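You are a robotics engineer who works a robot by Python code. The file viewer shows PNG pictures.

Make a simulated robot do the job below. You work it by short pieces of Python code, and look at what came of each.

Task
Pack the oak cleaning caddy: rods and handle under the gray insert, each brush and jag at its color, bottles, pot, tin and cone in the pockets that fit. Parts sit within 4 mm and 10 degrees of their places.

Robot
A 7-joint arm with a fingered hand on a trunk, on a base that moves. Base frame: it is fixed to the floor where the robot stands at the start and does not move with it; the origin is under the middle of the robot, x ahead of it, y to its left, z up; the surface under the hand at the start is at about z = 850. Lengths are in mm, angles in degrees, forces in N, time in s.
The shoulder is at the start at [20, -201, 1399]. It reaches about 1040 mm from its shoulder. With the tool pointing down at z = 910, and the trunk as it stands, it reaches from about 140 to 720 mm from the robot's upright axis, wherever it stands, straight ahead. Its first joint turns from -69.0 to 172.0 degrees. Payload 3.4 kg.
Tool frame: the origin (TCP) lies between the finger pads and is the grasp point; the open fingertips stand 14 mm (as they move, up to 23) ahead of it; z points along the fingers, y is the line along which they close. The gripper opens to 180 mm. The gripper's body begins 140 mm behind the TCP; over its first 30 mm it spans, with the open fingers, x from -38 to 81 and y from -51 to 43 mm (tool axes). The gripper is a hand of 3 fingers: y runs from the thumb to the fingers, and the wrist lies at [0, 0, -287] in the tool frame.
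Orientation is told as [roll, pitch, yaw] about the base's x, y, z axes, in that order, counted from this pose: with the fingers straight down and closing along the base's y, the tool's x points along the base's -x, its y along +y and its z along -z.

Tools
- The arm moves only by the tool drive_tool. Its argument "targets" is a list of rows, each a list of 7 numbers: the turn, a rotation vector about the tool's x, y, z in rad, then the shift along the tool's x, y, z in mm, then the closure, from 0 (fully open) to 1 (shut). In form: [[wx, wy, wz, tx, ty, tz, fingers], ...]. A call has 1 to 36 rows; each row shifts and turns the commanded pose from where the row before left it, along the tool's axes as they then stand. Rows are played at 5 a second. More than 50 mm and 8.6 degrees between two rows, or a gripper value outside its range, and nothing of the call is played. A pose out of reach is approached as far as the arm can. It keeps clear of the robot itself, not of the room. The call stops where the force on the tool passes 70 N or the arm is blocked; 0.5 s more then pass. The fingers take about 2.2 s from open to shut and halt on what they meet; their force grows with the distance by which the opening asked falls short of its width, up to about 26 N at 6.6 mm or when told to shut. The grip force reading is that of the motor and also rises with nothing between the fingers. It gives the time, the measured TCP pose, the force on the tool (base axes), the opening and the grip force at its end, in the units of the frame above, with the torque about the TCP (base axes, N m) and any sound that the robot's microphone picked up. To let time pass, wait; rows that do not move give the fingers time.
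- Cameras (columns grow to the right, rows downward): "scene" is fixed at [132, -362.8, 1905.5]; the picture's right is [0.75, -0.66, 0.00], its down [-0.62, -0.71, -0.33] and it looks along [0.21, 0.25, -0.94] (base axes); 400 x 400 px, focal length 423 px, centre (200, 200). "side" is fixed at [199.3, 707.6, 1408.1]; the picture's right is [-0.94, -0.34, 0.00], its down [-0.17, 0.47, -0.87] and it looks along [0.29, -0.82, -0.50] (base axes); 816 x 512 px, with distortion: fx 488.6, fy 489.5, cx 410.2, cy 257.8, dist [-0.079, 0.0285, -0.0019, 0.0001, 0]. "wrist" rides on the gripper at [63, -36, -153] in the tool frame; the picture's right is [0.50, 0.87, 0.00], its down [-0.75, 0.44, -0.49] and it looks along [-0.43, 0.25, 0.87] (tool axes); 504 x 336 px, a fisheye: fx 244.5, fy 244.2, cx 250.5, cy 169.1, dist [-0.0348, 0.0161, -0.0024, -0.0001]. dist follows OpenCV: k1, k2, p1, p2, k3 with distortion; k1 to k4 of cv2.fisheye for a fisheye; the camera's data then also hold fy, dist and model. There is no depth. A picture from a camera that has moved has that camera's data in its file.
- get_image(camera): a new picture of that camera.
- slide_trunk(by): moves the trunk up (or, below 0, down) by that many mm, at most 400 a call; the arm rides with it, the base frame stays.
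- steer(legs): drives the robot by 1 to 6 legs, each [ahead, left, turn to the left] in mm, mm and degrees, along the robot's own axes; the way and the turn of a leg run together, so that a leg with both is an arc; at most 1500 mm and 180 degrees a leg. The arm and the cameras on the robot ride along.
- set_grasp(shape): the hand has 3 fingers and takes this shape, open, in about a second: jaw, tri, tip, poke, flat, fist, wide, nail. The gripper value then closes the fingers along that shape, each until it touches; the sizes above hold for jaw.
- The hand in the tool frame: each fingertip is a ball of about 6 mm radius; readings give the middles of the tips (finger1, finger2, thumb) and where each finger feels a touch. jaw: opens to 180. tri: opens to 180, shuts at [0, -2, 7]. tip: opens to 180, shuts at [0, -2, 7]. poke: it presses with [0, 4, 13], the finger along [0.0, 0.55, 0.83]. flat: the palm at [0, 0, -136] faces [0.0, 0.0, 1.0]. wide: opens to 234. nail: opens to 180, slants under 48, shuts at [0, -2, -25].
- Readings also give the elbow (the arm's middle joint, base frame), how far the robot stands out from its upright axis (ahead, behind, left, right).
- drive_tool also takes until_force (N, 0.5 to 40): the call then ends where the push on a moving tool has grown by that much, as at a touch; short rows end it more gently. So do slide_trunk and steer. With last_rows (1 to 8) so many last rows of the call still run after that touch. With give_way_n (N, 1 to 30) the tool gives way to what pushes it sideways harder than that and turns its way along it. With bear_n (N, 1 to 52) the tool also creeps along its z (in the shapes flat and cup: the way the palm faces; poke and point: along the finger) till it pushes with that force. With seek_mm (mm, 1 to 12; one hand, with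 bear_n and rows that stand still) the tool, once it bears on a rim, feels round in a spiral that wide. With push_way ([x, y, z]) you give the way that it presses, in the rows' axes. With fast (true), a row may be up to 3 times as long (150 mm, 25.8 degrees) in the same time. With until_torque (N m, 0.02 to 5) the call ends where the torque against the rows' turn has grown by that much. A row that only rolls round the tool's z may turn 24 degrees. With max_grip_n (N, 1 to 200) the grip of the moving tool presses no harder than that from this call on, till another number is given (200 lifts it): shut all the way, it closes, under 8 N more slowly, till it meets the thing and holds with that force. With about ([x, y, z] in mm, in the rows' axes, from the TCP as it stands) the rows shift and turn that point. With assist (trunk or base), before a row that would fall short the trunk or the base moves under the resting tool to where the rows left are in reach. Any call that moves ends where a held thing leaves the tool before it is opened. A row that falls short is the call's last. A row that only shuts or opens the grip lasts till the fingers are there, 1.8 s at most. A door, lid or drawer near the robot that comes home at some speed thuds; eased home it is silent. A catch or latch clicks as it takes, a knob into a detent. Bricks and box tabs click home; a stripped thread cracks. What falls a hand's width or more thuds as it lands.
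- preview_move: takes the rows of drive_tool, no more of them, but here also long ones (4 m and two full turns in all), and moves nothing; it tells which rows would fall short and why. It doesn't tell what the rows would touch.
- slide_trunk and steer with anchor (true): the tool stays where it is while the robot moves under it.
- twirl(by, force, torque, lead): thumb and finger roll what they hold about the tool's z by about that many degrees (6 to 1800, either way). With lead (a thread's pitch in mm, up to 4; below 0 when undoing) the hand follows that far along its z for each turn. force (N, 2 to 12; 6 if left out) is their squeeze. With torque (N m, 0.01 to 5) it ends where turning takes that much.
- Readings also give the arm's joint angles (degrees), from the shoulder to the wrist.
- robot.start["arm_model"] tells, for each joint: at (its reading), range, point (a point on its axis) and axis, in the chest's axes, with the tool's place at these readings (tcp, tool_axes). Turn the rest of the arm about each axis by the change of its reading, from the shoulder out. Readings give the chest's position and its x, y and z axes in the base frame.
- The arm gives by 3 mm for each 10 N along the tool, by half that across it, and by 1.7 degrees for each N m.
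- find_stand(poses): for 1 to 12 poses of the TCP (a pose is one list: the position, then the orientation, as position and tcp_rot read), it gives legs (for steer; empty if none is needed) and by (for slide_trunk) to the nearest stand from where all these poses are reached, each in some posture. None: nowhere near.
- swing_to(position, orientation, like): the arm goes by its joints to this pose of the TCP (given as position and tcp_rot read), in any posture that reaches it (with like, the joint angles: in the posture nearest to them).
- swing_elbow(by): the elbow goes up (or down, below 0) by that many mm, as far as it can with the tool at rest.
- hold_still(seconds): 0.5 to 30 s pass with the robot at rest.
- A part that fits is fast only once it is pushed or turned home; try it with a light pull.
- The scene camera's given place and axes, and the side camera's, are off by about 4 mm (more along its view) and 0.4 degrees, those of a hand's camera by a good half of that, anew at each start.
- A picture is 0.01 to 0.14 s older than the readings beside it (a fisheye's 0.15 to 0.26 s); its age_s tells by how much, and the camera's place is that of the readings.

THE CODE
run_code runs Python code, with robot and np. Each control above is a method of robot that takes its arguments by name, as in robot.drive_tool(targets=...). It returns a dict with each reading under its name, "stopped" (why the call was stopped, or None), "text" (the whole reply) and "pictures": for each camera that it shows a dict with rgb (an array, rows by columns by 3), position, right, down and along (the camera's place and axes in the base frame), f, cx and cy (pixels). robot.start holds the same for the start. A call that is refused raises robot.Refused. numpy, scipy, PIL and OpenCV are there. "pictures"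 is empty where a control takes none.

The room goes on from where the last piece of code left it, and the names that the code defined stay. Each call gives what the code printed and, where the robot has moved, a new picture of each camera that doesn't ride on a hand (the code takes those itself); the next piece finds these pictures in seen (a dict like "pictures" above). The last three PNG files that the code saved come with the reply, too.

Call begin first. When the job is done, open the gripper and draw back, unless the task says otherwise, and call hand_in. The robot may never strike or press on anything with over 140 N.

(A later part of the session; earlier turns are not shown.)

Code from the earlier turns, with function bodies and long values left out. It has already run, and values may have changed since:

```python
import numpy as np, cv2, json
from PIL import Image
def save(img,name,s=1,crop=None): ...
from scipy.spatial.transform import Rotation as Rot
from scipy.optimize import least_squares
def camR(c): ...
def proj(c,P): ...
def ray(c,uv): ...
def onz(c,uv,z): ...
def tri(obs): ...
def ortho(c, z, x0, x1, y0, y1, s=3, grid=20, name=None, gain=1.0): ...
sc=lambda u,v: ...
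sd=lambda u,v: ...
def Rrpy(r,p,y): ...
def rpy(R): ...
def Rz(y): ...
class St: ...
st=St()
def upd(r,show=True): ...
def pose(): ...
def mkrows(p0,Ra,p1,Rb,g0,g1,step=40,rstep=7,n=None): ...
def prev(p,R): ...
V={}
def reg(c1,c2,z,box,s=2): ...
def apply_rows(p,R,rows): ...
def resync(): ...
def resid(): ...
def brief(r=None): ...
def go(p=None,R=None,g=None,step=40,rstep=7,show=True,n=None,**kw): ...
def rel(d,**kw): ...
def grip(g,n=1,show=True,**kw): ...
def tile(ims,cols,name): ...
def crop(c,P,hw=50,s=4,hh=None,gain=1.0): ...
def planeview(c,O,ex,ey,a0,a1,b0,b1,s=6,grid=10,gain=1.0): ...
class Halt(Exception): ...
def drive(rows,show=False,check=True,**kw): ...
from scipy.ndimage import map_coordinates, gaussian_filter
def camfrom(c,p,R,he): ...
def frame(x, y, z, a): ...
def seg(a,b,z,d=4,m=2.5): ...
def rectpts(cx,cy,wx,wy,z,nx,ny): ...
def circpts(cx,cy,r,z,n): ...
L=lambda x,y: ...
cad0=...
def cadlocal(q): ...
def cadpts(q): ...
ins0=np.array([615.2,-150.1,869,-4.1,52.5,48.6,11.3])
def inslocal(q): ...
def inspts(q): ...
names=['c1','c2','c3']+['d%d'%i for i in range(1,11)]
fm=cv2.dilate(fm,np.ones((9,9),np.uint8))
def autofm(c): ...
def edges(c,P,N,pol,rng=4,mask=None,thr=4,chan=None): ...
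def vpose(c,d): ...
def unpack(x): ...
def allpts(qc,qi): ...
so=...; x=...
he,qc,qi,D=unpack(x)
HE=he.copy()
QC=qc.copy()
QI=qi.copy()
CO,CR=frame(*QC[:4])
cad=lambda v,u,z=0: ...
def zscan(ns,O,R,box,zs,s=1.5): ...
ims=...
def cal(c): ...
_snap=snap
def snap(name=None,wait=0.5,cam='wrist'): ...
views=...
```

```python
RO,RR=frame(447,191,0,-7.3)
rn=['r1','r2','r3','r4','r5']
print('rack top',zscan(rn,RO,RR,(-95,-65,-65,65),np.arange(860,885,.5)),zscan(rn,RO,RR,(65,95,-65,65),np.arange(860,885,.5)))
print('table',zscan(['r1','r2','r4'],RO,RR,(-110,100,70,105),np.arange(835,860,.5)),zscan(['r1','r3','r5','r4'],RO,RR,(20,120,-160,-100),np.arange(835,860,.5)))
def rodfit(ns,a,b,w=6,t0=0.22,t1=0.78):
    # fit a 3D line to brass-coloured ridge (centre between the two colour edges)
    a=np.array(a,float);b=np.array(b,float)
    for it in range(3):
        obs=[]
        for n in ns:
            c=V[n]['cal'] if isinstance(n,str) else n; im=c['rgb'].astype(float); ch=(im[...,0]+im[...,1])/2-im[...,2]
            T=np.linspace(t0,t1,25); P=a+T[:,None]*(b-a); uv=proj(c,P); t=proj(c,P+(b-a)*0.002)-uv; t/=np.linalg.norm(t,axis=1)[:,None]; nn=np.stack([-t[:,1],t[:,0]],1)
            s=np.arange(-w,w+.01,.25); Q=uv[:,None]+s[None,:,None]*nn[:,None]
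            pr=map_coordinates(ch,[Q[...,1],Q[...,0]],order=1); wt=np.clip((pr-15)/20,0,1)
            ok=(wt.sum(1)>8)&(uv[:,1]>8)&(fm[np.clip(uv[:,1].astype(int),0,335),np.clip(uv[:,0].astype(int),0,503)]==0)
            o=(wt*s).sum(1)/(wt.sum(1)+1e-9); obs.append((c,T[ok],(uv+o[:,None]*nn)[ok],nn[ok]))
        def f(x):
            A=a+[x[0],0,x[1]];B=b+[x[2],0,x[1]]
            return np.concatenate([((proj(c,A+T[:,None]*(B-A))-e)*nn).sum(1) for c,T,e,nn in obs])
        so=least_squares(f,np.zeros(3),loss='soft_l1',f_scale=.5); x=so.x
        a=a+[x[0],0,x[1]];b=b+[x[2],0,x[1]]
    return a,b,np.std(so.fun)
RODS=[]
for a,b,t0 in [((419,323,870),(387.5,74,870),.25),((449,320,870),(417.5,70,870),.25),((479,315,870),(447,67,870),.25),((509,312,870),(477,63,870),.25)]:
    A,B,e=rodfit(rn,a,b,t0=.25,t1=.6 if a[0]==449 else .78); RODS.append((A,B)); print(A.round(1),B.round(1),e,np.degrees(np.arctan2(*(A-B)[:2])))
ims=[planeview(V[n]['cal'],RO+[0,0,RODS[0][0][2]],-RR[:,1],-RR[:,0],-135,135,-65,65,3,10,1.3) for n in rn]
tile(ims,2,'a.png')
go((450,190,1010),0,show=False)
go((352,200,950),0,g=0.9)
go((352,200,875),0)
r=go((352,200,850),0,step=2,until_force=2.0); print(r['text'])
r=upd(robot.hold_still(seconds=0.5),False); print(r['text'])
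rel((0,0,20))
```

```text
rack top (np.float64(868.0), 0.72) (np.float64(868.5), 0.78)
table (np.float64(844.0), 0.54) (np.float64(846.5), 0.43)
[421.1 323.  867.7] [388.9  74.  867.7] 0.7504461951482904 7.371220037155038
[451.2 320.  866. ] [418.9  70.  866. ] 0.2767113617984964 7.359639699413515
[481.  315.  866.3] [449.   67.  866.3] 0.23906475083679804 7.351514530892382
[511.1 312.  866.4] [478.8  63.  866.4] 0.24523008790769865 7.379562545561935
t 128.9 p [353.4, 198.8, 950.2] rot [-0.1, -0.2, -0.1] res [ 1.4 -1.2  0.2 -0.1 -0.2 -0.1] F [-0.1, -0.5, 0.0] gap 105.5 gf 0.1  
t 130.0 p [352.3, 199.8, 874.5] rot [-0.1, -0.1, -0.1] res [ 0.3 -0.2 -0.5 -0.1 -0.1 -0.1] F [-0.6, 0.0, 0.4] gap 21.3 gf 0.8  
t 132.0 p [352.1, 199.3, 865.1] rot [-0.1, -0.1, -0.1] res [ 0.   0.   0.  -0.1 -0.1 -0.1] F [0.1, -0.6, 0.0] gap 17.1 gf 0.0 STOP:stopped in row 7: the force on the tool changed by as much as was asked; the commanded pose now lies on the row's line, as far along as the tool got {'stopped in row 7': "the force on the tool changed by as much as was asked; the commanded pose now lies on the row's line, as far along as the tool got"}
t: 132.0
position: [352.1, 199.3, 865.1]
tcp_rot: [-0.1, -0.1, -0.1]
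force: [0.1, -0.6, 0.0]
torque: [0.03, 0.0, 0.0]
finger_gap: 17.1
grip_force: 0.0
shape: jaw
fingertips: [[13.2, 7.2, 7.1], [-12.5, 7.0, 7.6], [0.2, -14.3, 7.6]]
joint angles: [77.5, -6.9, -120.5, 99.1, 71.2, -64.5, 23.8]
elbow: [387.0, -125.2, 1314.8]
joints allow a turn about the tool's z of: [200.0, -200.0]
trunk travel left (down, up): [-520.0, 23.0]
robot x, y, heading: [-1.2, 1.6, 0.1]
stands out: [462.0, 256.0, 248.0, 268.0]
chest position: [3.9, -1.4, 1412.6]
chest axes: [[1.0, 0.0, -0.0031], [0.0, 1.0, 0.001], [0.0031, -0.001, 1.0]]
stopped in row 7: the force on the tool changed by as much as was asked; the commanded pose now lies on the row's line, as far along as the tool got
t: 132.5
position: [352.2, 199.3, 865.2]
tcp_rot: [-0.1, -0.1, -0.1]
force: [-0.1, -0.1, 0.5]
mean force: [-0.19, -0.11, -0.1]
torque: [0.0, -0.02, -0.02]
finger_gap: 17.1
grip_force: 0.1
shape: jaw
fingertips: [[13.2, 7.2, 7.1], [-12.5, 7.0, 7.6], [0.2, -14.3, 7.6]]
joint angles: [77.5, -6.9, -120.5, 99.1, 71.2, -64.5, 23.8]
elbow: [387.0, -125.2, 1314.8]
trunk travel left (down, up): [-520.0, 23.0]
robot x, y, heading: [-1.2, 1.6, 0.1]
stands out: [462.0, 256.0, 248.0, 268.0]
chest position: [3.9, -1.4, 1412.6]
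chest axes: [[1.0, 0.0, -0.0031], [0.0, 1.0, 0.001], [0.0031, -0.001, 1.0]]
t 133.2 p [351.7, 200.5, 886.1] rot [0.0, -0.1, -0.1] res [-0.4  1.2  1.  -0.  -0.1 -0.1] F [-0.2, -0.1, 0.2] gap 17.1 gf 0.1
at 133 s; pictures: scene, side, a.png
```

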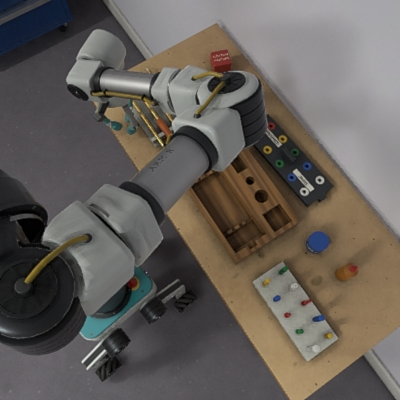

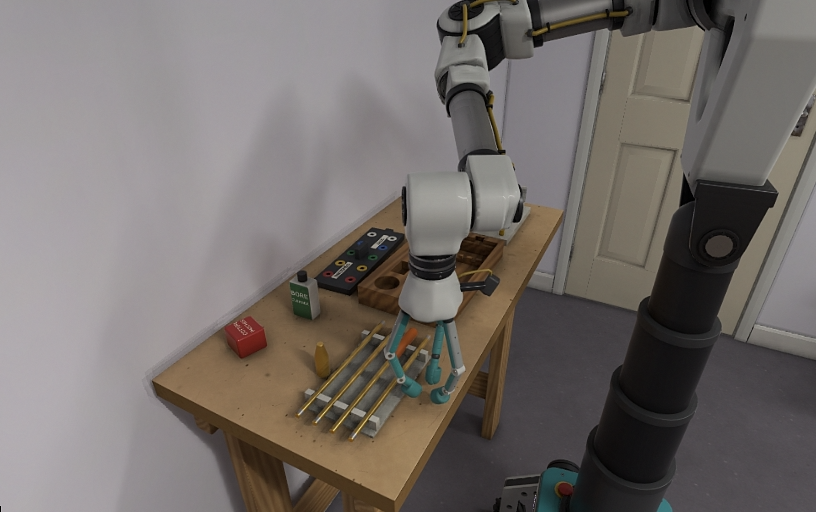

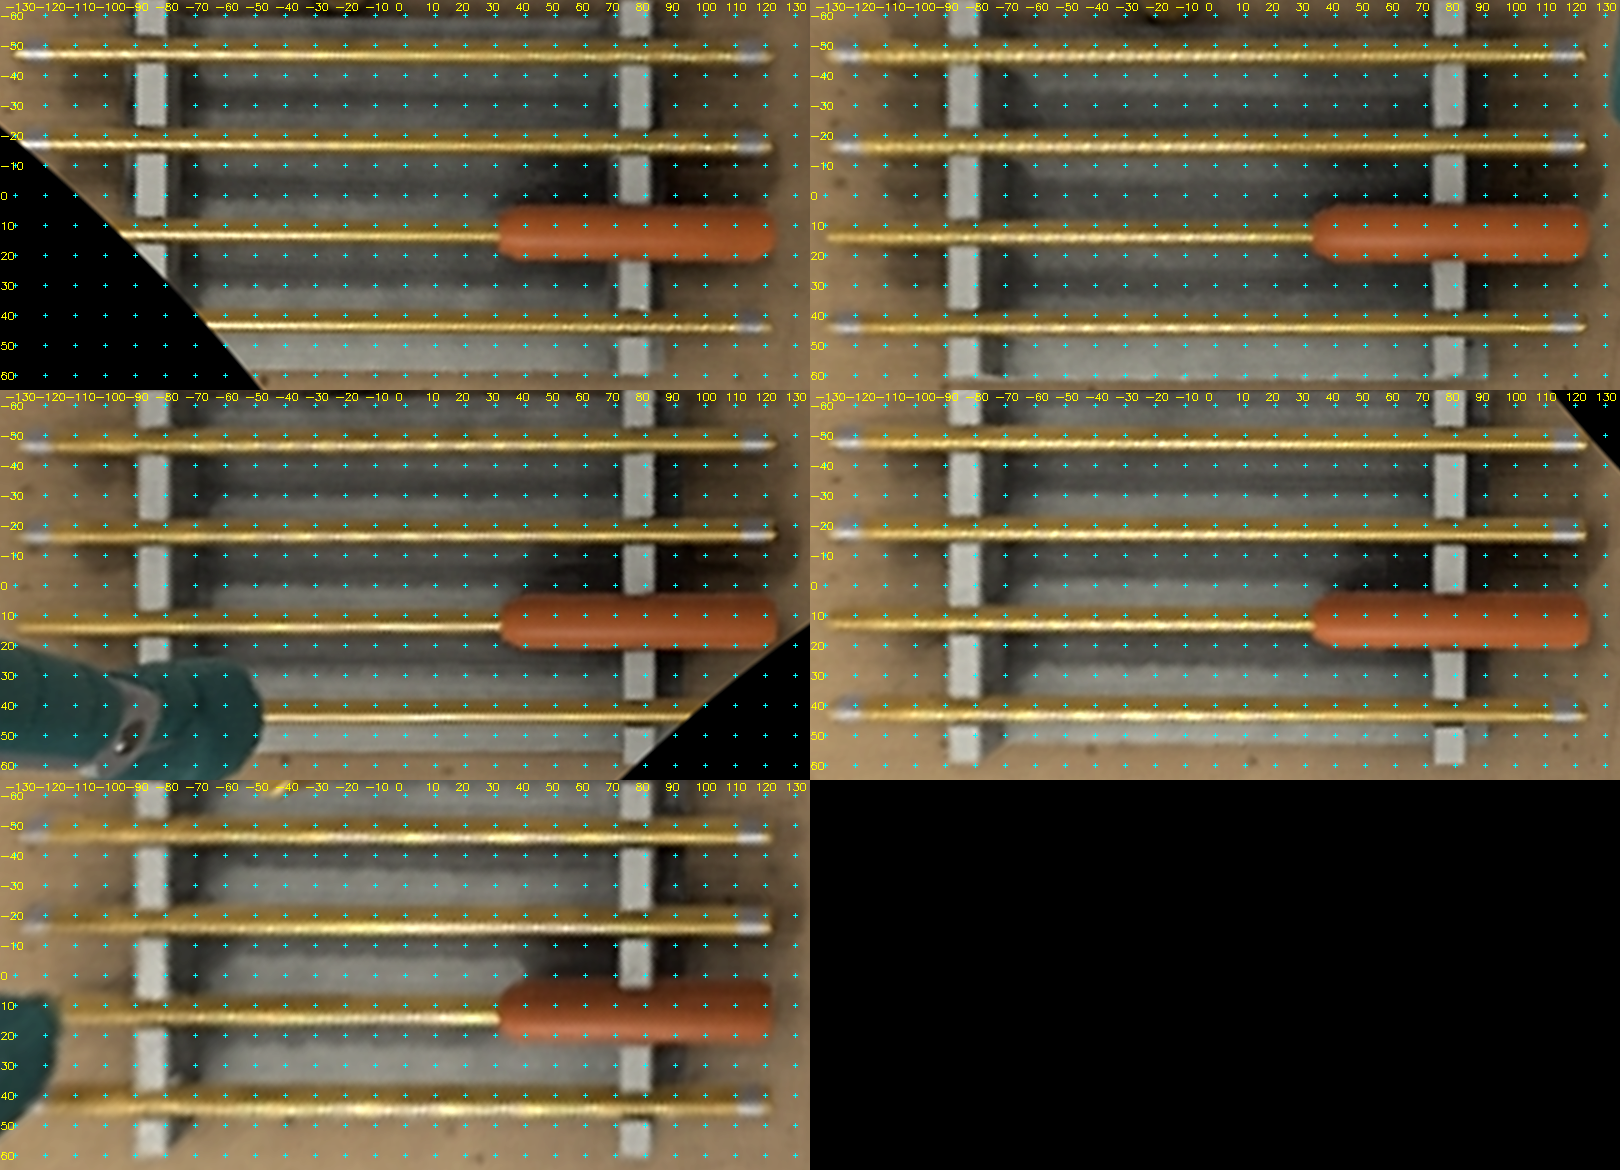

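```python
go((352,200,867),0)
for i in range(10):
    rel((0,0,-0.7),show=False); r=upd(robot.hold_still(seconds=0.5),False)
    print(st.cp.round(1),r['position'],r['mean force'],r['fingertips'],{k:v for k,v in r.items() if k not in robot.start and k!='mean force'})
    if r['mean force'][2]>4: break
c=snap(cam='side',wait=0); w=snap(wait=0)
tile([crop(c,st.cp,50,6),crop(w,st.cp,75,4)],2,'a.png')
rel((0,0,20))
```

```text
t 134.1 p [351.9, 199.4, 867.8] rot [-0.1, -0.1, -0.1] res [-0.1 -0.6  0.8 -0.1 -0.1 -0.1] F [-0.1, 0.0, 0.2] gap 17.1 gf 0.1  
[352.  200.  866.3] [353.8, 200.0, 866.6] [0.06, 0.12, 0.7] [[13.2, 7.2, 7.1], [-12.5, 7.0, 7.6], [0.2, -14.3, 7.6]] {}
[352.  200.  865.6] [351.7, 199.8, 866.6] [-0.39, 0.13, 0.04] [[13.2, 7.2, 7.1], [-12.5, 7.0, 7.6], [0.2, -14.3, 7.6]] {}
[352.  200.  864.9] [353.1, 200.1, 864.6] [-0.02, 0.18, -0.09] [[13.2, 7.2, 7.1], [-12.5, 7.0, 7.6], [0.2, -14.3, 7.6]] {}
[352.  200.  864.2] [352.9, 199.4, 864.2] [-0.27, -0.05, 1.81] [[13.2, 7.2, 7.1], [-12.5, 7.0, 7.6], [0.2, -14.3, 7.6]] {'touch': [[12.5, 6.2, 14.5], [-13.0, 7.4, 15.3], [1.6, -16.7, 15.0]]}
[352.  200.  863.5] [353.0, 199.3, 864.1] [0.08, -0.23, 1.48] [[13.2, 7.2, 7.1], [-13.9, 7.5, 7.2], [0.2, -14.3, 7.6]] {'touch': [[12.6, 7.0, 15.5], None, [0.9, -16.9, 14.9]]}
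[352.  200.  862.8] [353.0, 199.7, 863.9] [0.49, -0.35, 3.93] [[12.8, 6.8, 6.9], [-14.2, 7.0, 6.2], [-0.1, -15.9, 6.5]] {'touch': [[12.6, 7.1, 13.9], [-12.2, 8.4, 13.7], [0.7, -17.1, 14.3]]}
[352.  200.  862.1] [351.9, 201.4, 864.0] [0.44, -0.69, 6.95] [[12.8, 6.8, 6.9], [-12.9, 7.6, 7.6], [-0.1, -15.4, 6.7]] {'touch': [[12.6, 7.1, 13.8], [-12.1, 7.4, 14.1], [1.4, -17.1, 13.7]]}
t 141.5 p [352.1, 199.6, 880.8] rot [0.0, -0.2, -0.1] res [ 0.1 -0.4 -1.3 -0.  -0.2 -0.1] F [-0.4, 0.2, -0.4] gap 19.5 gf 0.1
at 142 s; pictures: scene, side, a.png
```

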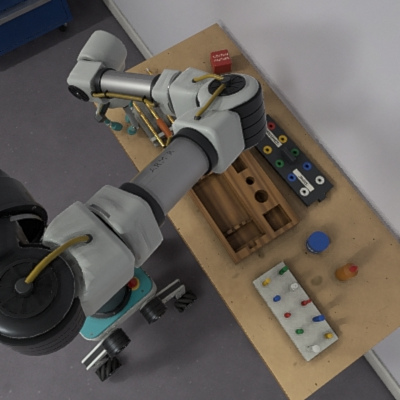

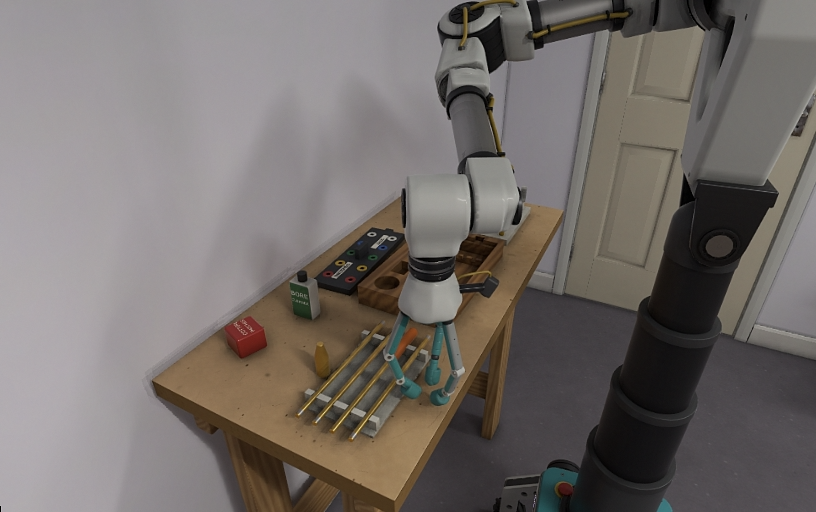

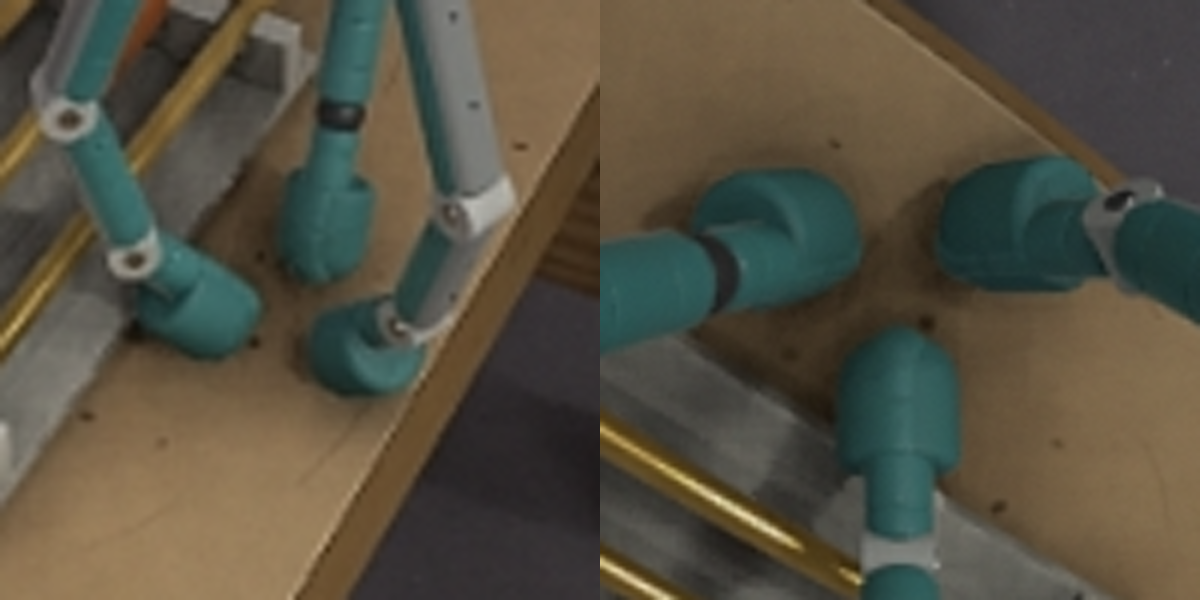

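```python
go((345,200,930),0)
go((345,200,930),Rrpy(35,0,0),g=0.7); grip(0.7,2)
tp=np.mean([st.r['fingertips'][2]],0); print(st.cp+st.cR@tp)
go((345,200,895))
r=go((345,200,875),step=1,until_force=2.0)
for i in range(5):
    r=upd(robot.hold_still(seconds=0.5),False)
    print(st.cp.round(1),r['position'],r['mean force'],r['fingertips'],r.get('touch'),'tipcentre',(st.cp+st.cR@np.array(r['fingertips'][2])).round(1))
    if r['mean force'][2]>2.5: break
    rel((0,0,-0.7),show=False)
c=snap(cam='side',wait=0); w=snap(wait=0)
tile([crop(c,st.cp,50,6),crop(w,st.cp,75,4)],2,'a.png')
rel((0,0,50)); go(None,0)
```

```text
t 142.4 p [345.8, 200.9, 928.0] rot [0.0, -0.2, -0.1] res [ 0.8  0.9 -2.  -0.  -0.2 -0.1] F [0.2, -0.2, -0.4] gap 19.5 gf 0.0  
t 144.0 p [345.9, 199.8, 930.2] rot [35.0, 0.1, -0.2] res [ 0.9 -0.2  0.2  0.   0.1 -0.2] F [0.1, 0.5, -0.5] gap 53.5 gf 0.0  
t 144.5 p [346.0, 199.8, 930.3] rot [35.1, 0.1, -0.1] res [ 1.  -0.2  0.3  0.1  0.1 -0.1] F [-0.24, 0.34, -0.05] gap 53.5 gf 0.1  
[345.1        177.16316304 905.95236233]
t 145.3 p [345.0, 200.1, 894.6] rot [35.1, 0.1, 0.0] res [ 0.   0.1 -0.4  0.1  0.1 -0. ] F [0.6, 0.3, -0.2] gap 53.5 gf 0.1  
t 149.3 p [346.5, 200.9, 882.1] rot [35.0, -0.1, -0.1] res [ 0.   0.   0.  -0.  -0.1 -0.1] F [-1.2, 0.2, 1.0] gap 53.1 gf 0.0 STOP:stopped in row 17: the force on the tool changed by as much as was asked; the commanded pose now lies on the row's line, as far along as the tool got {'touch': [None, None, [0.1, -35.1, 13.9]], 'stopped in row 17': "the force on the tool changed by as much as was asked; the commanded pose now lies on the row's line, as far along as the tool got"}
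[346.5 200.9 882.1] [346.6, 200.8, 882.3] [-0.15, 0.79, 1.83] [[28.8, 16.4, 7.6], [-29.8, 17.1, 6.8], [-0.1, -32.5, 6.6]] [None, None, [-0.5, -34.9, 13.6]] tipcentre [346.6 178.1 858.1]
[346.5 200.9 881.4] [346.6, 200.5, 882.3] [0.42, -0.14, 3.69] [[28.8, 16.4, 7.6], [-29.8, 17.1, 6.8], [-0.1, -32.5, 6.6]] [None, None, [-0.6, -34.4, 13.6]] tipcentre [346.6 178.1 857.4]
t 151.7 p [345.9, 199.5, 930.8] rot [35.1, 0.0, -0.3] res [-0.6 -1.4 -0.6  0.1 -0.  -0.3] F [-0.2, -0.8, -0.7] gap 54.1 gf 0.0  
t 153.5 p [344.3, 199.3, 929.5] rot [0.0, -0.2, -0.1] res [-2.2 -1.6 -1.9 -0.  -0.2 -0.1] F [0.1, -0.2, -0.3] gap 53.6 gf 0.1
at 153 s; pictures: scene, side, a.png
```

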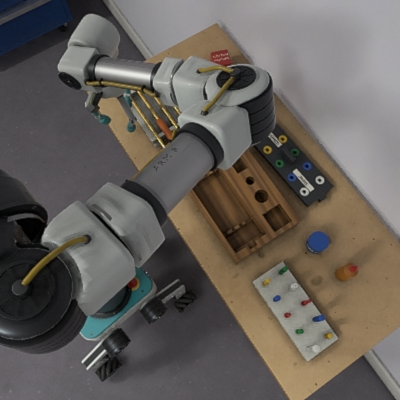

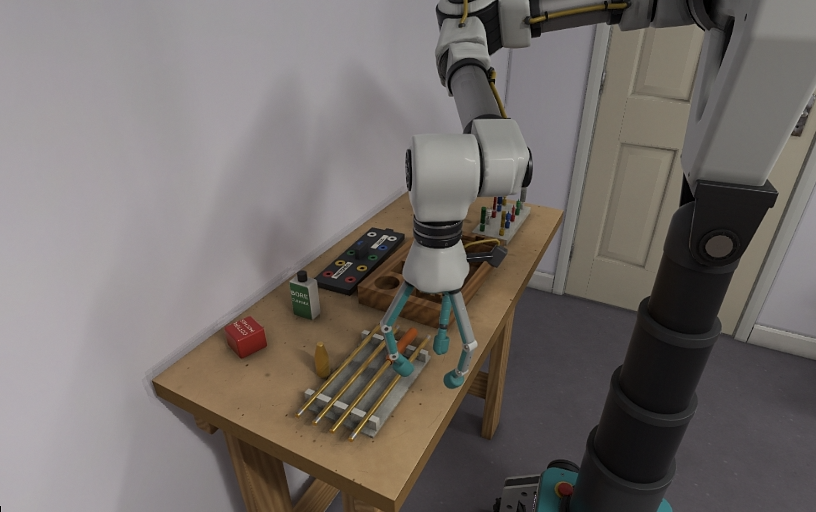

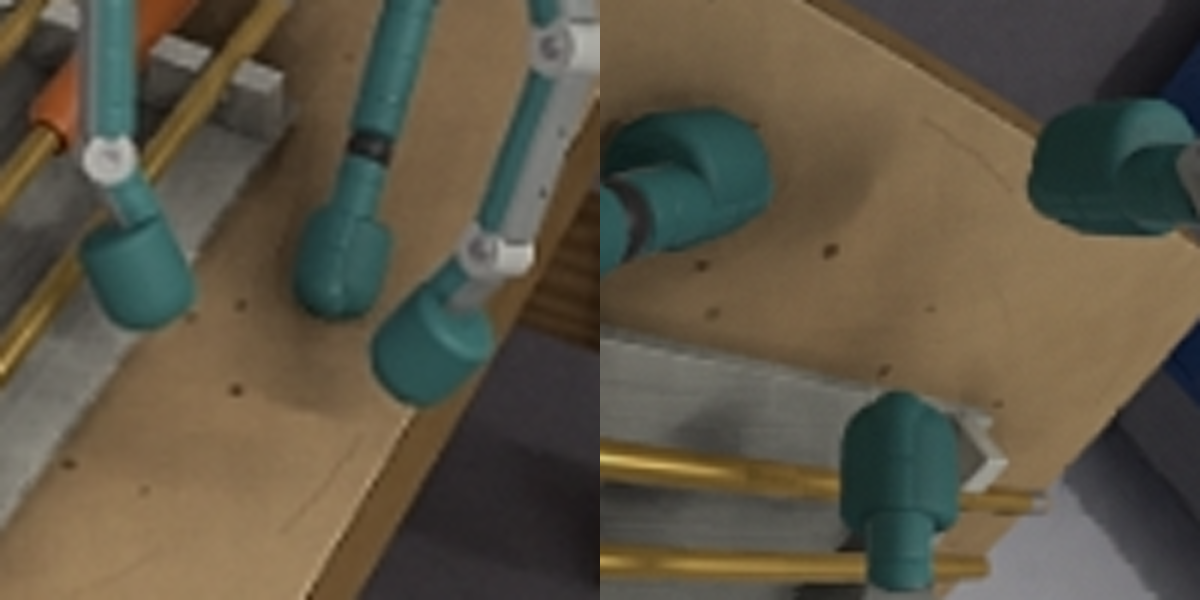

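```python
st.cp=st.cp+[-1.3,-1.0,-0.8]; st.res=[]
go((380,150,1020),0,g=0); grip(0,1)
views=[('e1',(440,-100,1000),(0,28,0)),('e2',(450,-60,1000),(28,0,0)),('e3',(450,-170,1000),(-28,0,0)),('e4',(430,-130,1000),(0,-25,0)),('e5',(450,-130,1000),(0,25,90)),('e6',(450,-130,1000),(-28,0,90))]
for n,p,y in views:
    try:
        go(p,Rrpy(*y)); snap(n); print(st.r['joint angles'],st.r['elbow'])
    except Halt as e: print(n,e)
go((450,-100,1020),90)
print(np.mean(st.res,0))
```

```text
t 154.6 p [379.7, 149.6, 1021.2] rot [0.2, -0.2, -0.1] res [-0.3 -0.4  1.2  0.2 -0.2 -0.1] F [0.5, 0.6, -0.2] gap 120.9 gf 0.0  
t 155.3 p [379.7, 149.8, 1021.0] rot [0.1, -0.2, -0.2] res [-0.3 -0.2  1.   0.1 -0.2 -0.2] F [-0.09, -0.12, -0.25] gap 180.0 gf 0.1  
t 157.3 p [440.9, -97.6, 999.6] rot [0.2, 28.1, 0.2] res [ 0.9  2.4 -0.4  0.2  0.1  0.1] F [-0.5, 0.6, 0.3] gap 180.0 gf 0.0  
[86.3, 31.1, -103.5, 98.7, 110.0, -86.6, -25.6] [362.5, -371.3, 1378.3]
t 159.6 p [449.9, -60.3, 999.6] rot [28.1, 0.0, 0.0] res [-0.1 -0.3 -0.4  0.1 -0.   0. ] F [0.4, 0.2, 0.3] gap 180.0 gf 0.0  
[78.2, 54.4, -100.8, 126.4, 81.1, -51.3, -19.5] [261.3, -494.6, 1349.0]
t 162.3 p [449.1, -170.1, 999.9] rot [-27.8, -0.1, 0.1] res [-0.9 -0.1 -0.1  0.2 -0.1  0.1] F [0.4, -0.3, 0.8] gap 180.0 gf 0.1  
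[90.8, 29.9, -114.1, 121.4, 79.1, -97.5, 3.5] [369.6, -369.0, 1389.1]
t 165.6 p [431.4, -130.3, 999.2] rot [-0.2, -24.6, 0.1] res [ 1.4 -0.3 -0.8 -0.2  0.4  0. ] F [-0.1, 0.0, -0.1] gap 180.0 gf 0.1  
[46.5, 50.1, -82.3, 143.8, 27.4, -95.7, -3.0] [223.6, -477.6, 1214.6]
t 169.8 p [450.4, -130.9, 999.1] rot [-0.2, 25.0, 89.8] res [ 0.4 -0.9 -0.9 -0.  -0.2 -0.1] F [0.0, 1.2, 0.4] gap 180.0 gf 0.0  
[85.0, 27.8, -106.7, 119.4, 77.9, -100.9, -85.8] [372.6, -351.1, 1356.0]
t 172.0 p [450.1, -131.1, 997.9] rot [-27.8, 0.0, 89.8] res [ 0.1 -1.1 -2.1  0.   0.2 -0.2] F [1.0, -0.3, -0.1] gap 180.0 gf 0.0  
[76.5, 50.9, -114.7, 142.5, 28.0, -82.2, -76.8] [275.0, -481.1, 1322.7]
t 173.9 p [449.6, -98.7, 1020.0] rot [-0.3, 0.0, 89.9] res [-0.4  1.3  0.  -0.  -0.3 -0.1] F [-0.6, 0.3, 1.1] gap 180.0 gf 0.0  
[ 0.1375      0.075      -0.4375      0.0617639  -0.01013903 -0.03661147]
at 174 s; pictures: scene, side
```

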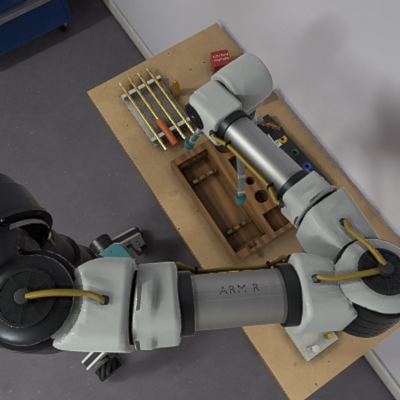

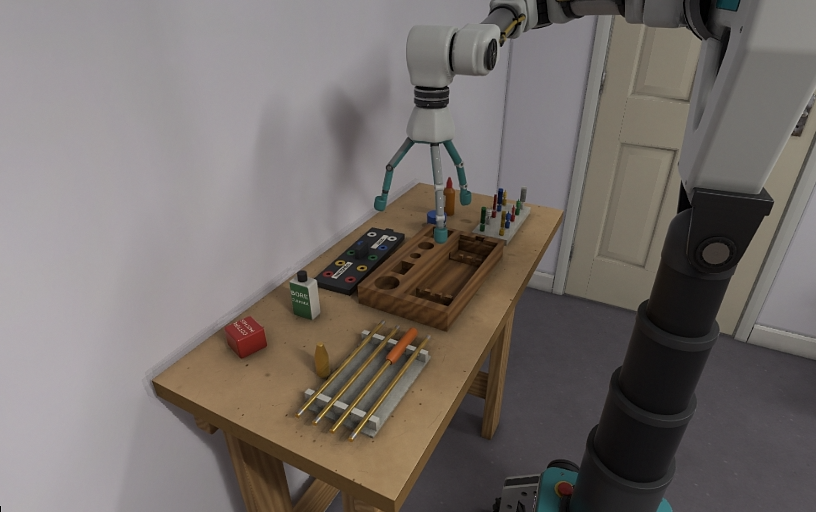

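```python
names=['c1','c2','c3']+['d%d'%i for i in range(1,11)]+[n for n in ['e1','e2','e3','e4','e5','e6'] if n in V]+['r1','r3']
def vpose(c,d):
    p=0.6*c['cp']+0.4*c['tp']; dd=0.5*Rot.from_matrix(c['tR']@c['cR'].T).as_rotvec()
    return p+d[:3],Rot.from_rotvec(np.radians(d[3:6])).as_matrix()@Rot.from_rotvec(dd).as_matrix()@c['cR']
x=np.r_[HE,QC,QI,np.zeros(6*len(names))]
for it,rng in enumerate([5,4,3,2,2]):
    he,qc,qi,D=unpack(x); P,N,pol=allpts(qc,qi); obs=[]
    for n,d in zip(names,D):
        c=camfrom(V[n],*vpose(V[n],d),he); obs.append(edges(c,P,N,pol,rng,fm))
    def res(x):
        he,qc,qi,D=unpack(x); P,N,pol=allpts(qc,qi); out=[he[:3]/3,he[3:]/0.3]
        for n,d,(ok,e,nn) in zip(names,D,obs):
            c=camfrom(V[n],*vpose(V[n],d),he)
            r=((proj(c,P[ok])-e[ok])*nn[ok]).sum(1)/(0.4 if it>1 else 1)
            out.append(np.sign(r)*np.sqrt(np.log1p(r*r)))
            out.append(d/([0.6]*3+[0.12]*3))
        return np.concatenate(out)
    so=least_squares(res,x,max_nfev=15); x=so.x
    print(it,so.cost,len(so.fun))
he,qc,qi,D=unpack(x)
print(he.round(2)); print(qc.round(1)); print(qi.round(2)); print(D.round(2))
print(np.sqrt(np.diag(np.linalg.inv(so.jac.T@so.jac)))[:10].round(2))
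```

```text
0 319.6862621275688 4578
1 249.71798695172694 4611
2 555.2686876925495 4616
3 430.1820609019859 4574
4 428.28429838714237 4574
[ 1.33 -0.74 -3.48  0.45 -0.15 -0.17]
[ 399.6 -128.7  894.6   -8.4   92.1  272.6   91.3  120.4   24.8   91.2   56.3   31.5   47.7   91.3    0.2   11.7   91.5  -50.    17.8   91.5 -117.2   53.9
   53.9]
[ 621.07 -152.89  864.63   -4.02   54.31   50.14   11.  ]
[[ 0.05  0.09  0.69  0.09  0.   -0.07]
 [-0.42 -0.35  0.16  0.07 -0.02 -0.01]
 [ 1.02 -0.67 -0.53 -0.02 -0.03  0.01]
 [-0.24 -0.58 -0.85 -0.   -0.   -0.06]
 [-0.73 -0.23  0.88 -0.01  0.01 -0.03]
 [-0.1   0.32  0.64  0.06  0.14  0.08]
 [ 0.76 -0.64  0.3  -0.02  0.04 -0.11]
 [ 0.58 -0.58  0.43  0.07 -0.05 -0.01]
 [-0.28 -0.43 -0.23 -0.    0.1   0.05]
 [ 0.37 -0.24  0.26 -0.03 -0.04  0.05]
 [-0.42 -0.46 -0.19  0.04  0.03  0.15]
 [-0.36  1.93  0.78  0.02 -0.01  0.17]
 [-0.31 -0.04 -0.7   0.03  0.14 -0.17]
 [ 0.7   0.84 -0.89  0.04  0.07  0.09]
 [-0.15  0.43  0.4   0.12 -0.01  0.03]
 [ 0.58 -0.41 -0.25  0.03 -0.04  0.03]
 [-0.26  0.01 -0.4  -0.11  0.05  0.02]
 [-0.56  0.45 -0.11  0.02 -0.11 -0.09]
 [ 0.5   0.98 -0.2   0.05 -0.02 -0.17]
 [-0.22 -0.66  0.28  0.03  0.05  0.17]
 [-0.51  0.23 -0.48  0.1   0.09 -0.14]]
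[0.23 0.21 0.57 0.03 0.04 0.06 0.19 0.19 0.59 0.07]
at 174 s; pictures: none, as the robot has not moved
```

```python
HE=he.copy(); QC=qc.copy(); QI=qi.copy()
CO,CR=frame(*QC[:4]); IO,IR=frame(*QI[:4])
for n,c in V.items():
    if c.get('model')=='fisheye': c['cal']=cal(c)
for n,d in zip(names,D): V[n]['cal']=camfrom(V[n],*vpose(V[n],d),he)
RODS=[]
for a,b in [((421,323,870),(389,74,870)),((451,320,870),(419,70,870)),((481,315,870),(449,67,870)),((511,312,870),(479,63,870))]:
    A,B,e=rodfit(rn,a,b,t0=.25,t1=.6 if a[0]==451 else .78); RODS.append((A,B)); print(A.round(1),B.round(1),e,np.degrees(np.arctan2(*(A-B)[:2])))
RO,RR=frame(450,194,870,-7.36)
ims=[planeview(V[n]['cal'],RO,-RR[:,1],-RR[:,0],*b,-55,55,7,5,1.3) for b in [(-135,-105),(105,135)] for n in ['r1','r2','r3','r4']]
tile(ims,8,'a.png')
print('ledge',zscan(['c3','d1','d3','d9','d8','e2'],CO,CR,(-133,-122,-30,30),np.arange(-25,-5,.5)),zscan(['c2','d2','d4','d3','c1'],CO,CR,(122,133,-30,30),np.arange(-25,-5,.5)))
ims=[planeview(V[n]['cal'],CO+[0,0,-14],-CR[:,1],-CR[:,0],*b,-55,55,7,5,2.2) for b,ns in [((-145,-112),['c3','d9','d3','d2']),((112,145),['c2','d2','d4','d1'])] for n in ns]
tile(ims,8,'b.png')
for n in ['c3','d9','d3','d2','c2','d4','d1']: print(n,(CR.T@(V[n]['cal']['position']-CO)).round())
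```

```text
[421.2 323.  872.3] [388.6  74.  872.3] 0.7437857190380746 7.470670209386079
[451.3 320.  869.5] [418.7  70.  869.5] 0.28379767717144166 7.440376734457753
[481.1 315.  869.9] [448.7  67.  869.9] 0.2793090731293893 7.438686965403215
[511.2 312.  870. ] [478.5  63.  870. ] 0.2919321301471658 7.489599338074919
ledge (np.float64(-11.0), 0.78) (np.float64(-11.0), 0.81)
c3 [-23.  49. 220.]
d9 [-25. 127. 248.]
d3 [166.  66. 262.]
d2 [  76. -126.  248.]
c2 [-11. -91. 222.]
d4 [166.  19. 262.]
d1 [ 67.  13. 246.]
at 174 s; pictures: a.png, b.png
```

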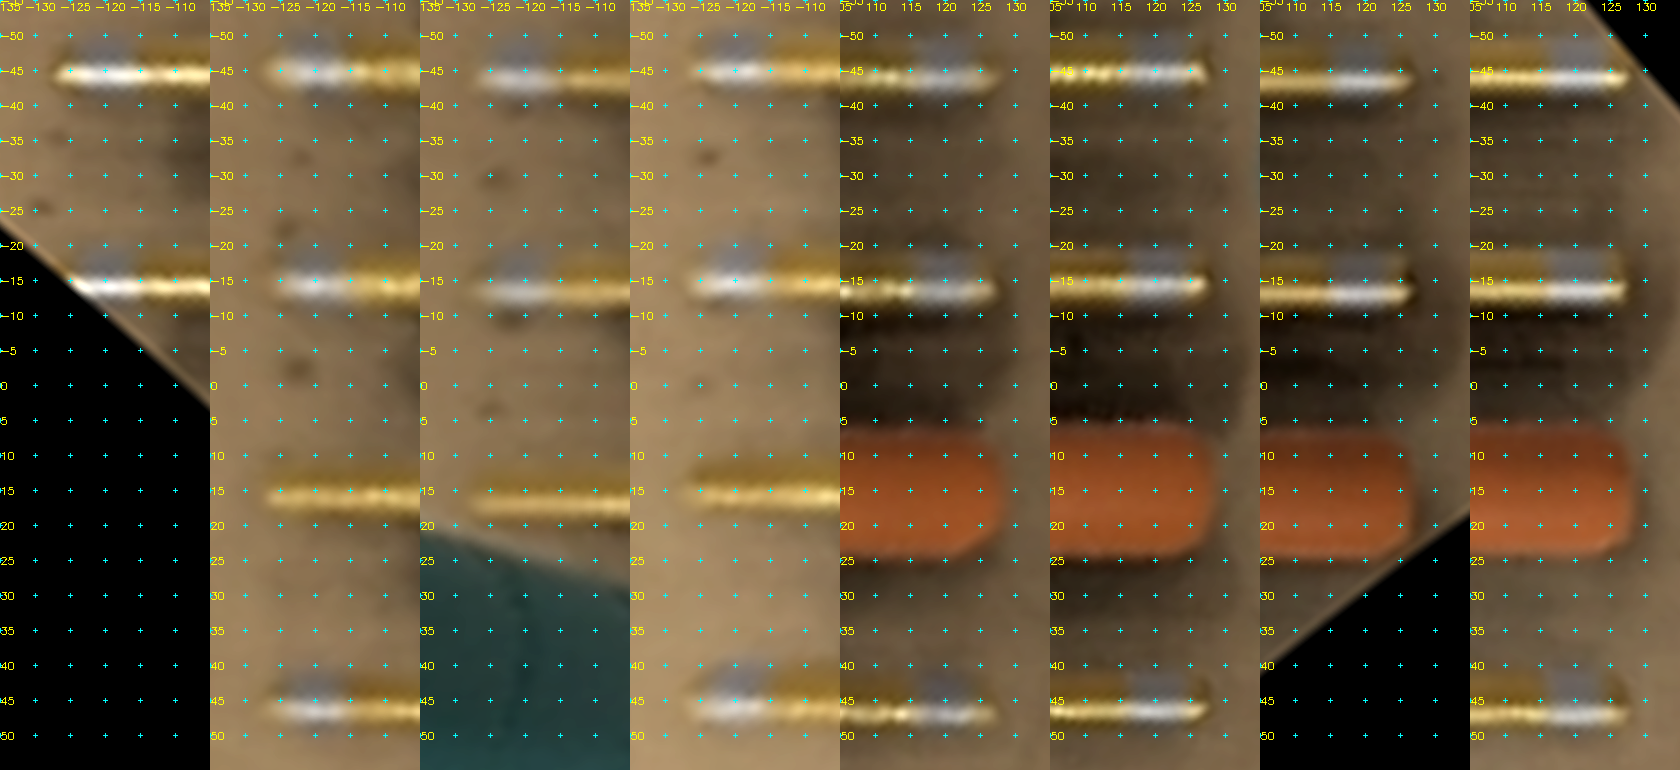

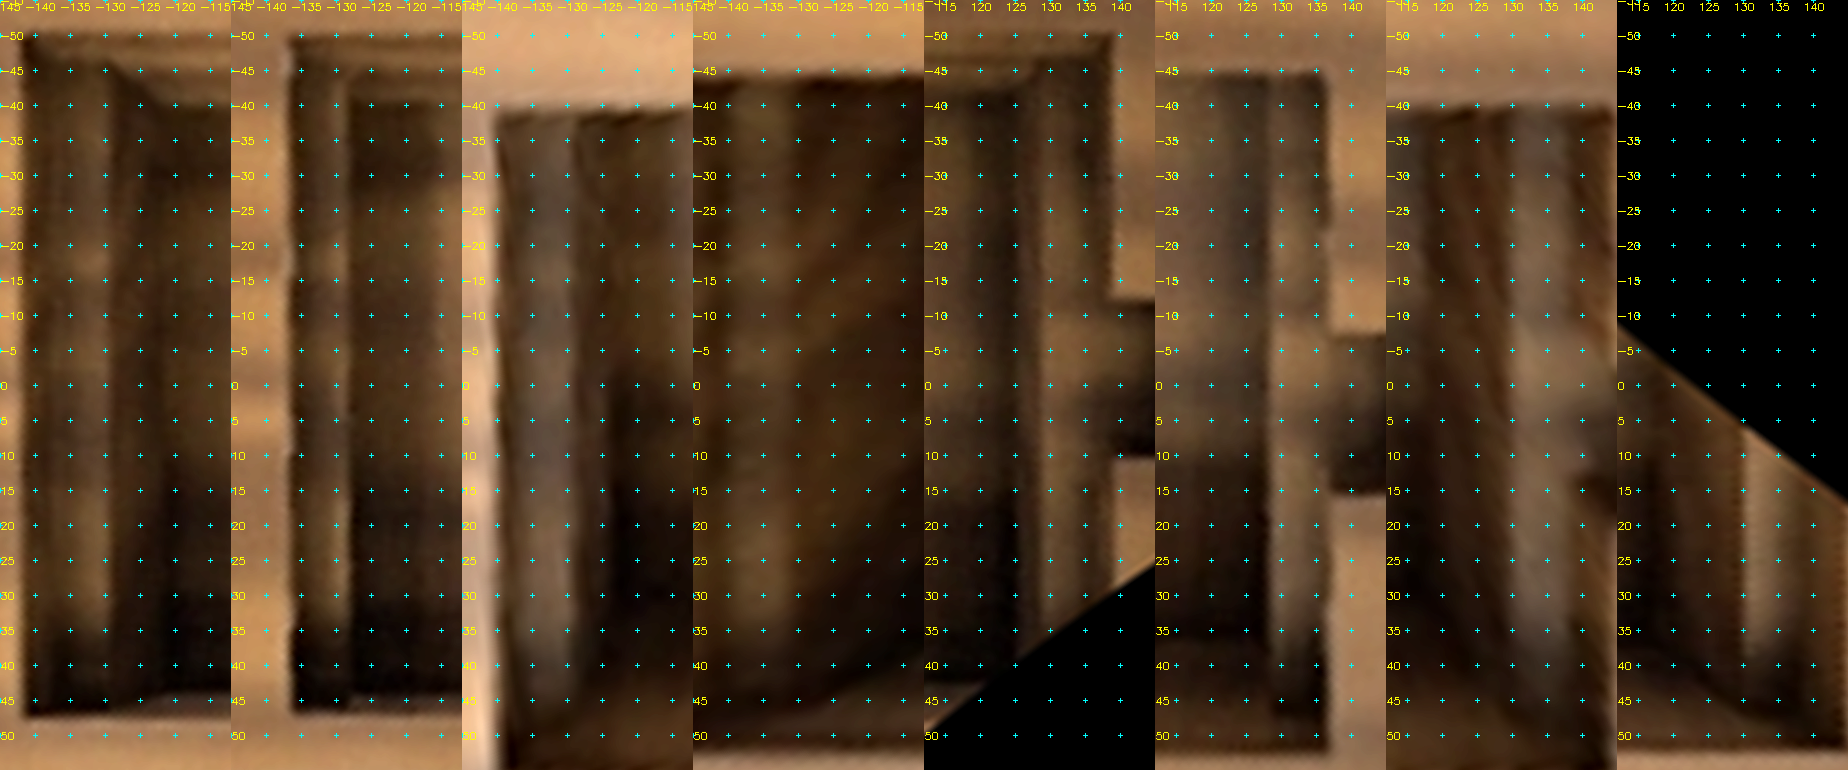

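```python
RO,RR=frame(450,193.5,869.8,-7.45)
def tcp_for(P,R,pt): return np.array(P,float)-R@np.array(pt,float)
def G(gap): return 1-gap/180
def hold(t=0.5,show=True):
    r=upd(robot.hold_still(seconds=t),False)
    if show: print(' hold',r['position'],r['tcp_rot'],'F',r['mean force'],'T',r['torque'],'gap',r['finger_gap'],'gf',r['grip_force'],'tips',r['fingertips'],'touch',r.get('touch'),{k:v for k,v in r.items() if k not in robot.start and k not in('mean force','touch')} or '')
    return r
def resync():
    # after a stop: keep the commanded line, take only the travel along it from the reading
    pm,Rm=pose(); st.res=[]
    d=getattr(st,'dirn',None)
    if d is not None and np.linalg.norm((pm-st.cp)-d*((pm-st.cp)@d))<3: st.cp=st.cp+d*((pm-st.cp)@d)
    else: st.cp=pm
    if np.degrees(Rot.from_matrix(st.cR.T@Rm).magnitude())>1.0: print('rot resync'); st.cR=Rm
    st.dirn=None
def guard(p,f=2.5,step=3,show=True,**kw):
    p=np.array(p,float); d=p-st.cp; st.dirn=d/np.linalg.norm(d)
    r=go(p,step=step,until_force=f,show=False,**kw); st.dirn=None
    if show: print(' guard', 'STOP' if r['stopped'] else 'free','cp',st.cp.round(1),'left',round(np.linalg.norm(p-st.cp),1),'F',r['force'],'touch',r.get('touch'))
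    return bool(r['stopped'])
RODPT=np.array([0,-3.2,6.5])
Rp=Rz(82.55); P1=RO+RR@[-45,0,0]; T1=tcp_for(P1,Rp,RODPT)
go(T1+[0,0,110],Rp,g=G(26)); grip(G(26),1,show=False)
go(T1+[0,0,30]); c=snap('p1')
def mark(c,pts,s=2.5,box=None,gain=1.3,col=(255,0,255)):
    c=c.get('cal',c)
    im=np.clip(cv2.resize(c['rgb'],None,fx=s,fy=s,interpolation=cv2.INTER_CUBIC)*gain,0,255).astype(np.uint8)
    for u,v in proj(c,np.array(pts,float).reshape(-1,3)):
        cv2.circle(im,(int(round((u+.5)*s-.5)),int(round((v+.5)*s-.5))),2,col,-1)
    if box: im=im[int(box[1]*s):int(box[3]*s),int(box[0]*s):int(box[2]*s)]
    return im
Image.fromarray(mark(c,[P1+RR@[0,u,0] for u in np.linspace(-126,126,9)])).save('a.png')
print(st.r['joint angles'],st.r['elbow'])
```

```text
t 176.3 p [402.8, 200.1, 987.7] rot [0.0, 0.0, 82.4] res [ 0.6  0.4  1.4  0.  -0.  -0.1] F [-0.5, -0.2, 0.6] gap 28.2 gf 0.0  
t 178.5 p [404.5, 199.1, 905.2] rot [0.0, 0.0, 82.5] res [ 2.3 -0.6 -1.1  0.  -0.  -0. ] F [-0.3, -0.6, 1.1] gap 27.6 gf 0.0  
[74.6, -2.1, -106.9, 97.2, 71.9, -76.5, -68.8] [388.6, -155.5, 1285.2]
at 179 s; pictures: scene, side, a.png
```

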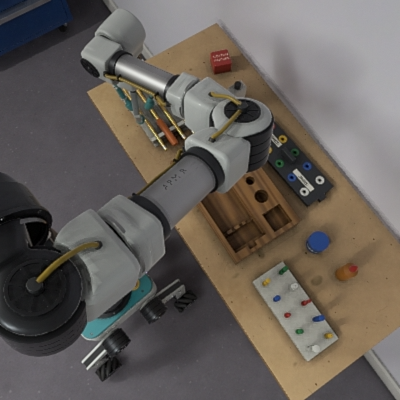

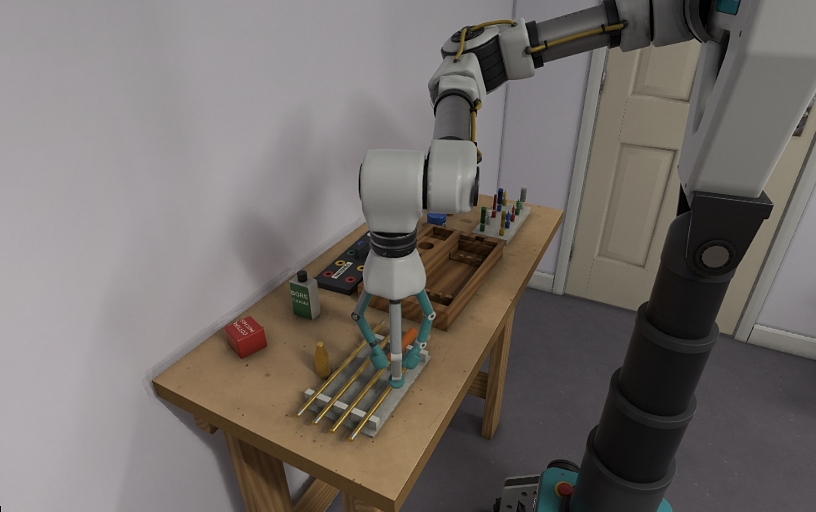

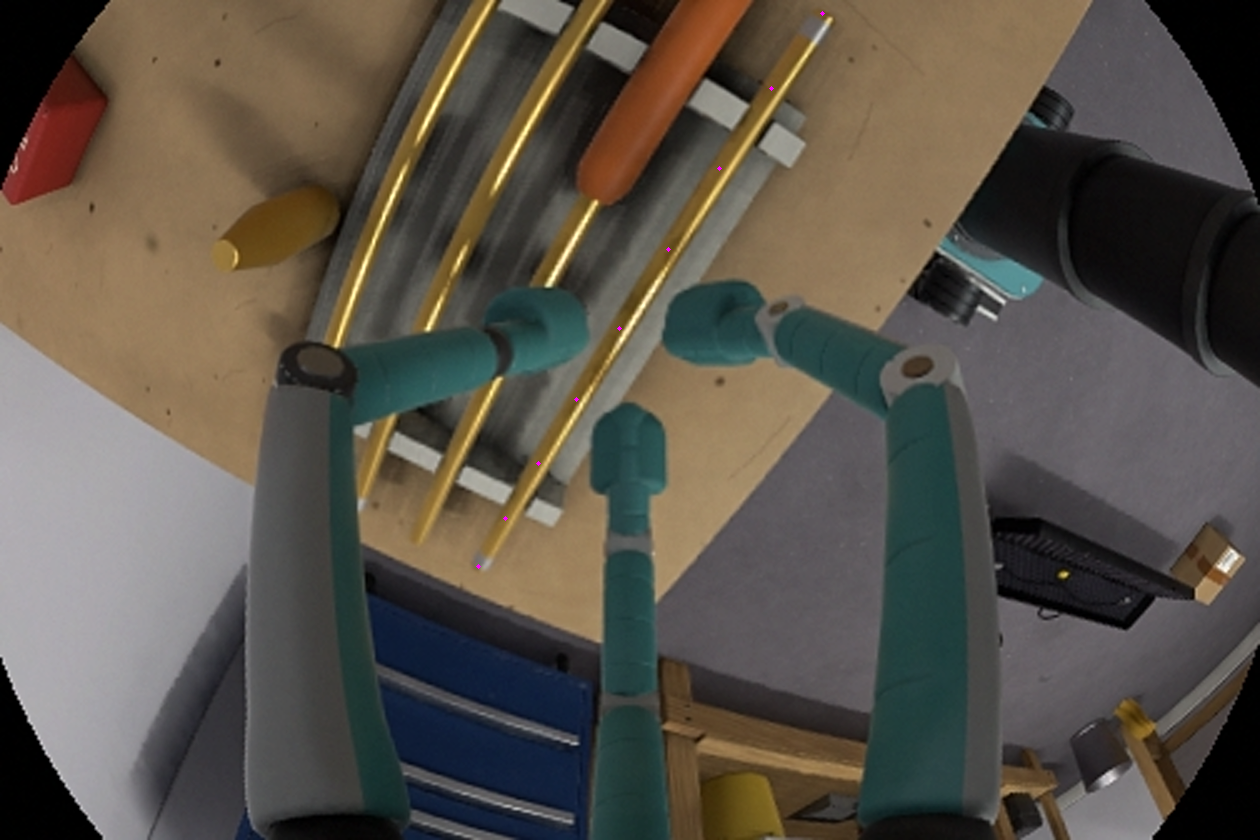

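```python
s=guard(T1,2.0,3); hold()
c=snap('p2',wait=0)
if not s:
    grip(1.0,1,max_grip_n=14); hold(1.0)
    c2=snap('p3',wait=0); sd1=snap(cam='side',wait=0)
    tile([mark(c,[P1],3,(170,0,370,260)),mark(c2,[P1],3,(170,0,370,260))],2,'a.png')
```

```text
guard free cp [402.2 199.7 876.3] left 0.0 F [0.1, -0.2, -0.7] touch None
 hold [401.7, 199.2, 875.7] [0.0, 0.0, 82.5] F [-0.15, -0.15, 0.13] T [0.01, 0.03, 0.0] gap 27.6 gf 0.1 tips [[15.9, 9.2, 6.7], [-16.1, 10.2, 7.9], [-0.3, -21.2, 7.1]] touch None 
t 183.4 p [401.4, 199.0, 875.8] rot [0.0, 0.0, 82.4] res [-0.8 -0.7 -0.5  0.  -0.  -0.1] F [-0.34, -0.33, -0.1] gap 10.5 gf 10.1  {'touch': [[6.1, 0.3, 7.1], None, [0.0, -7.0, 6.1]]}
 hold [401.7, 199.3, 875.5] [0.0, 0.0, 82.5] F [-0.88, 0.1, 0.16] T [0.0, 0.01, -0.04] gap 11.4 gf 14.1 tips [[1.4, 4.2, 5.7], [-5.4, 4.1, 4.8], [0.0, -11.0, 6.2]] touch [[1.6, 1.7, 6.5], None, [0.0, -6.3, 5.6]]
at 184 s; pictures: scene, side, a.png
```

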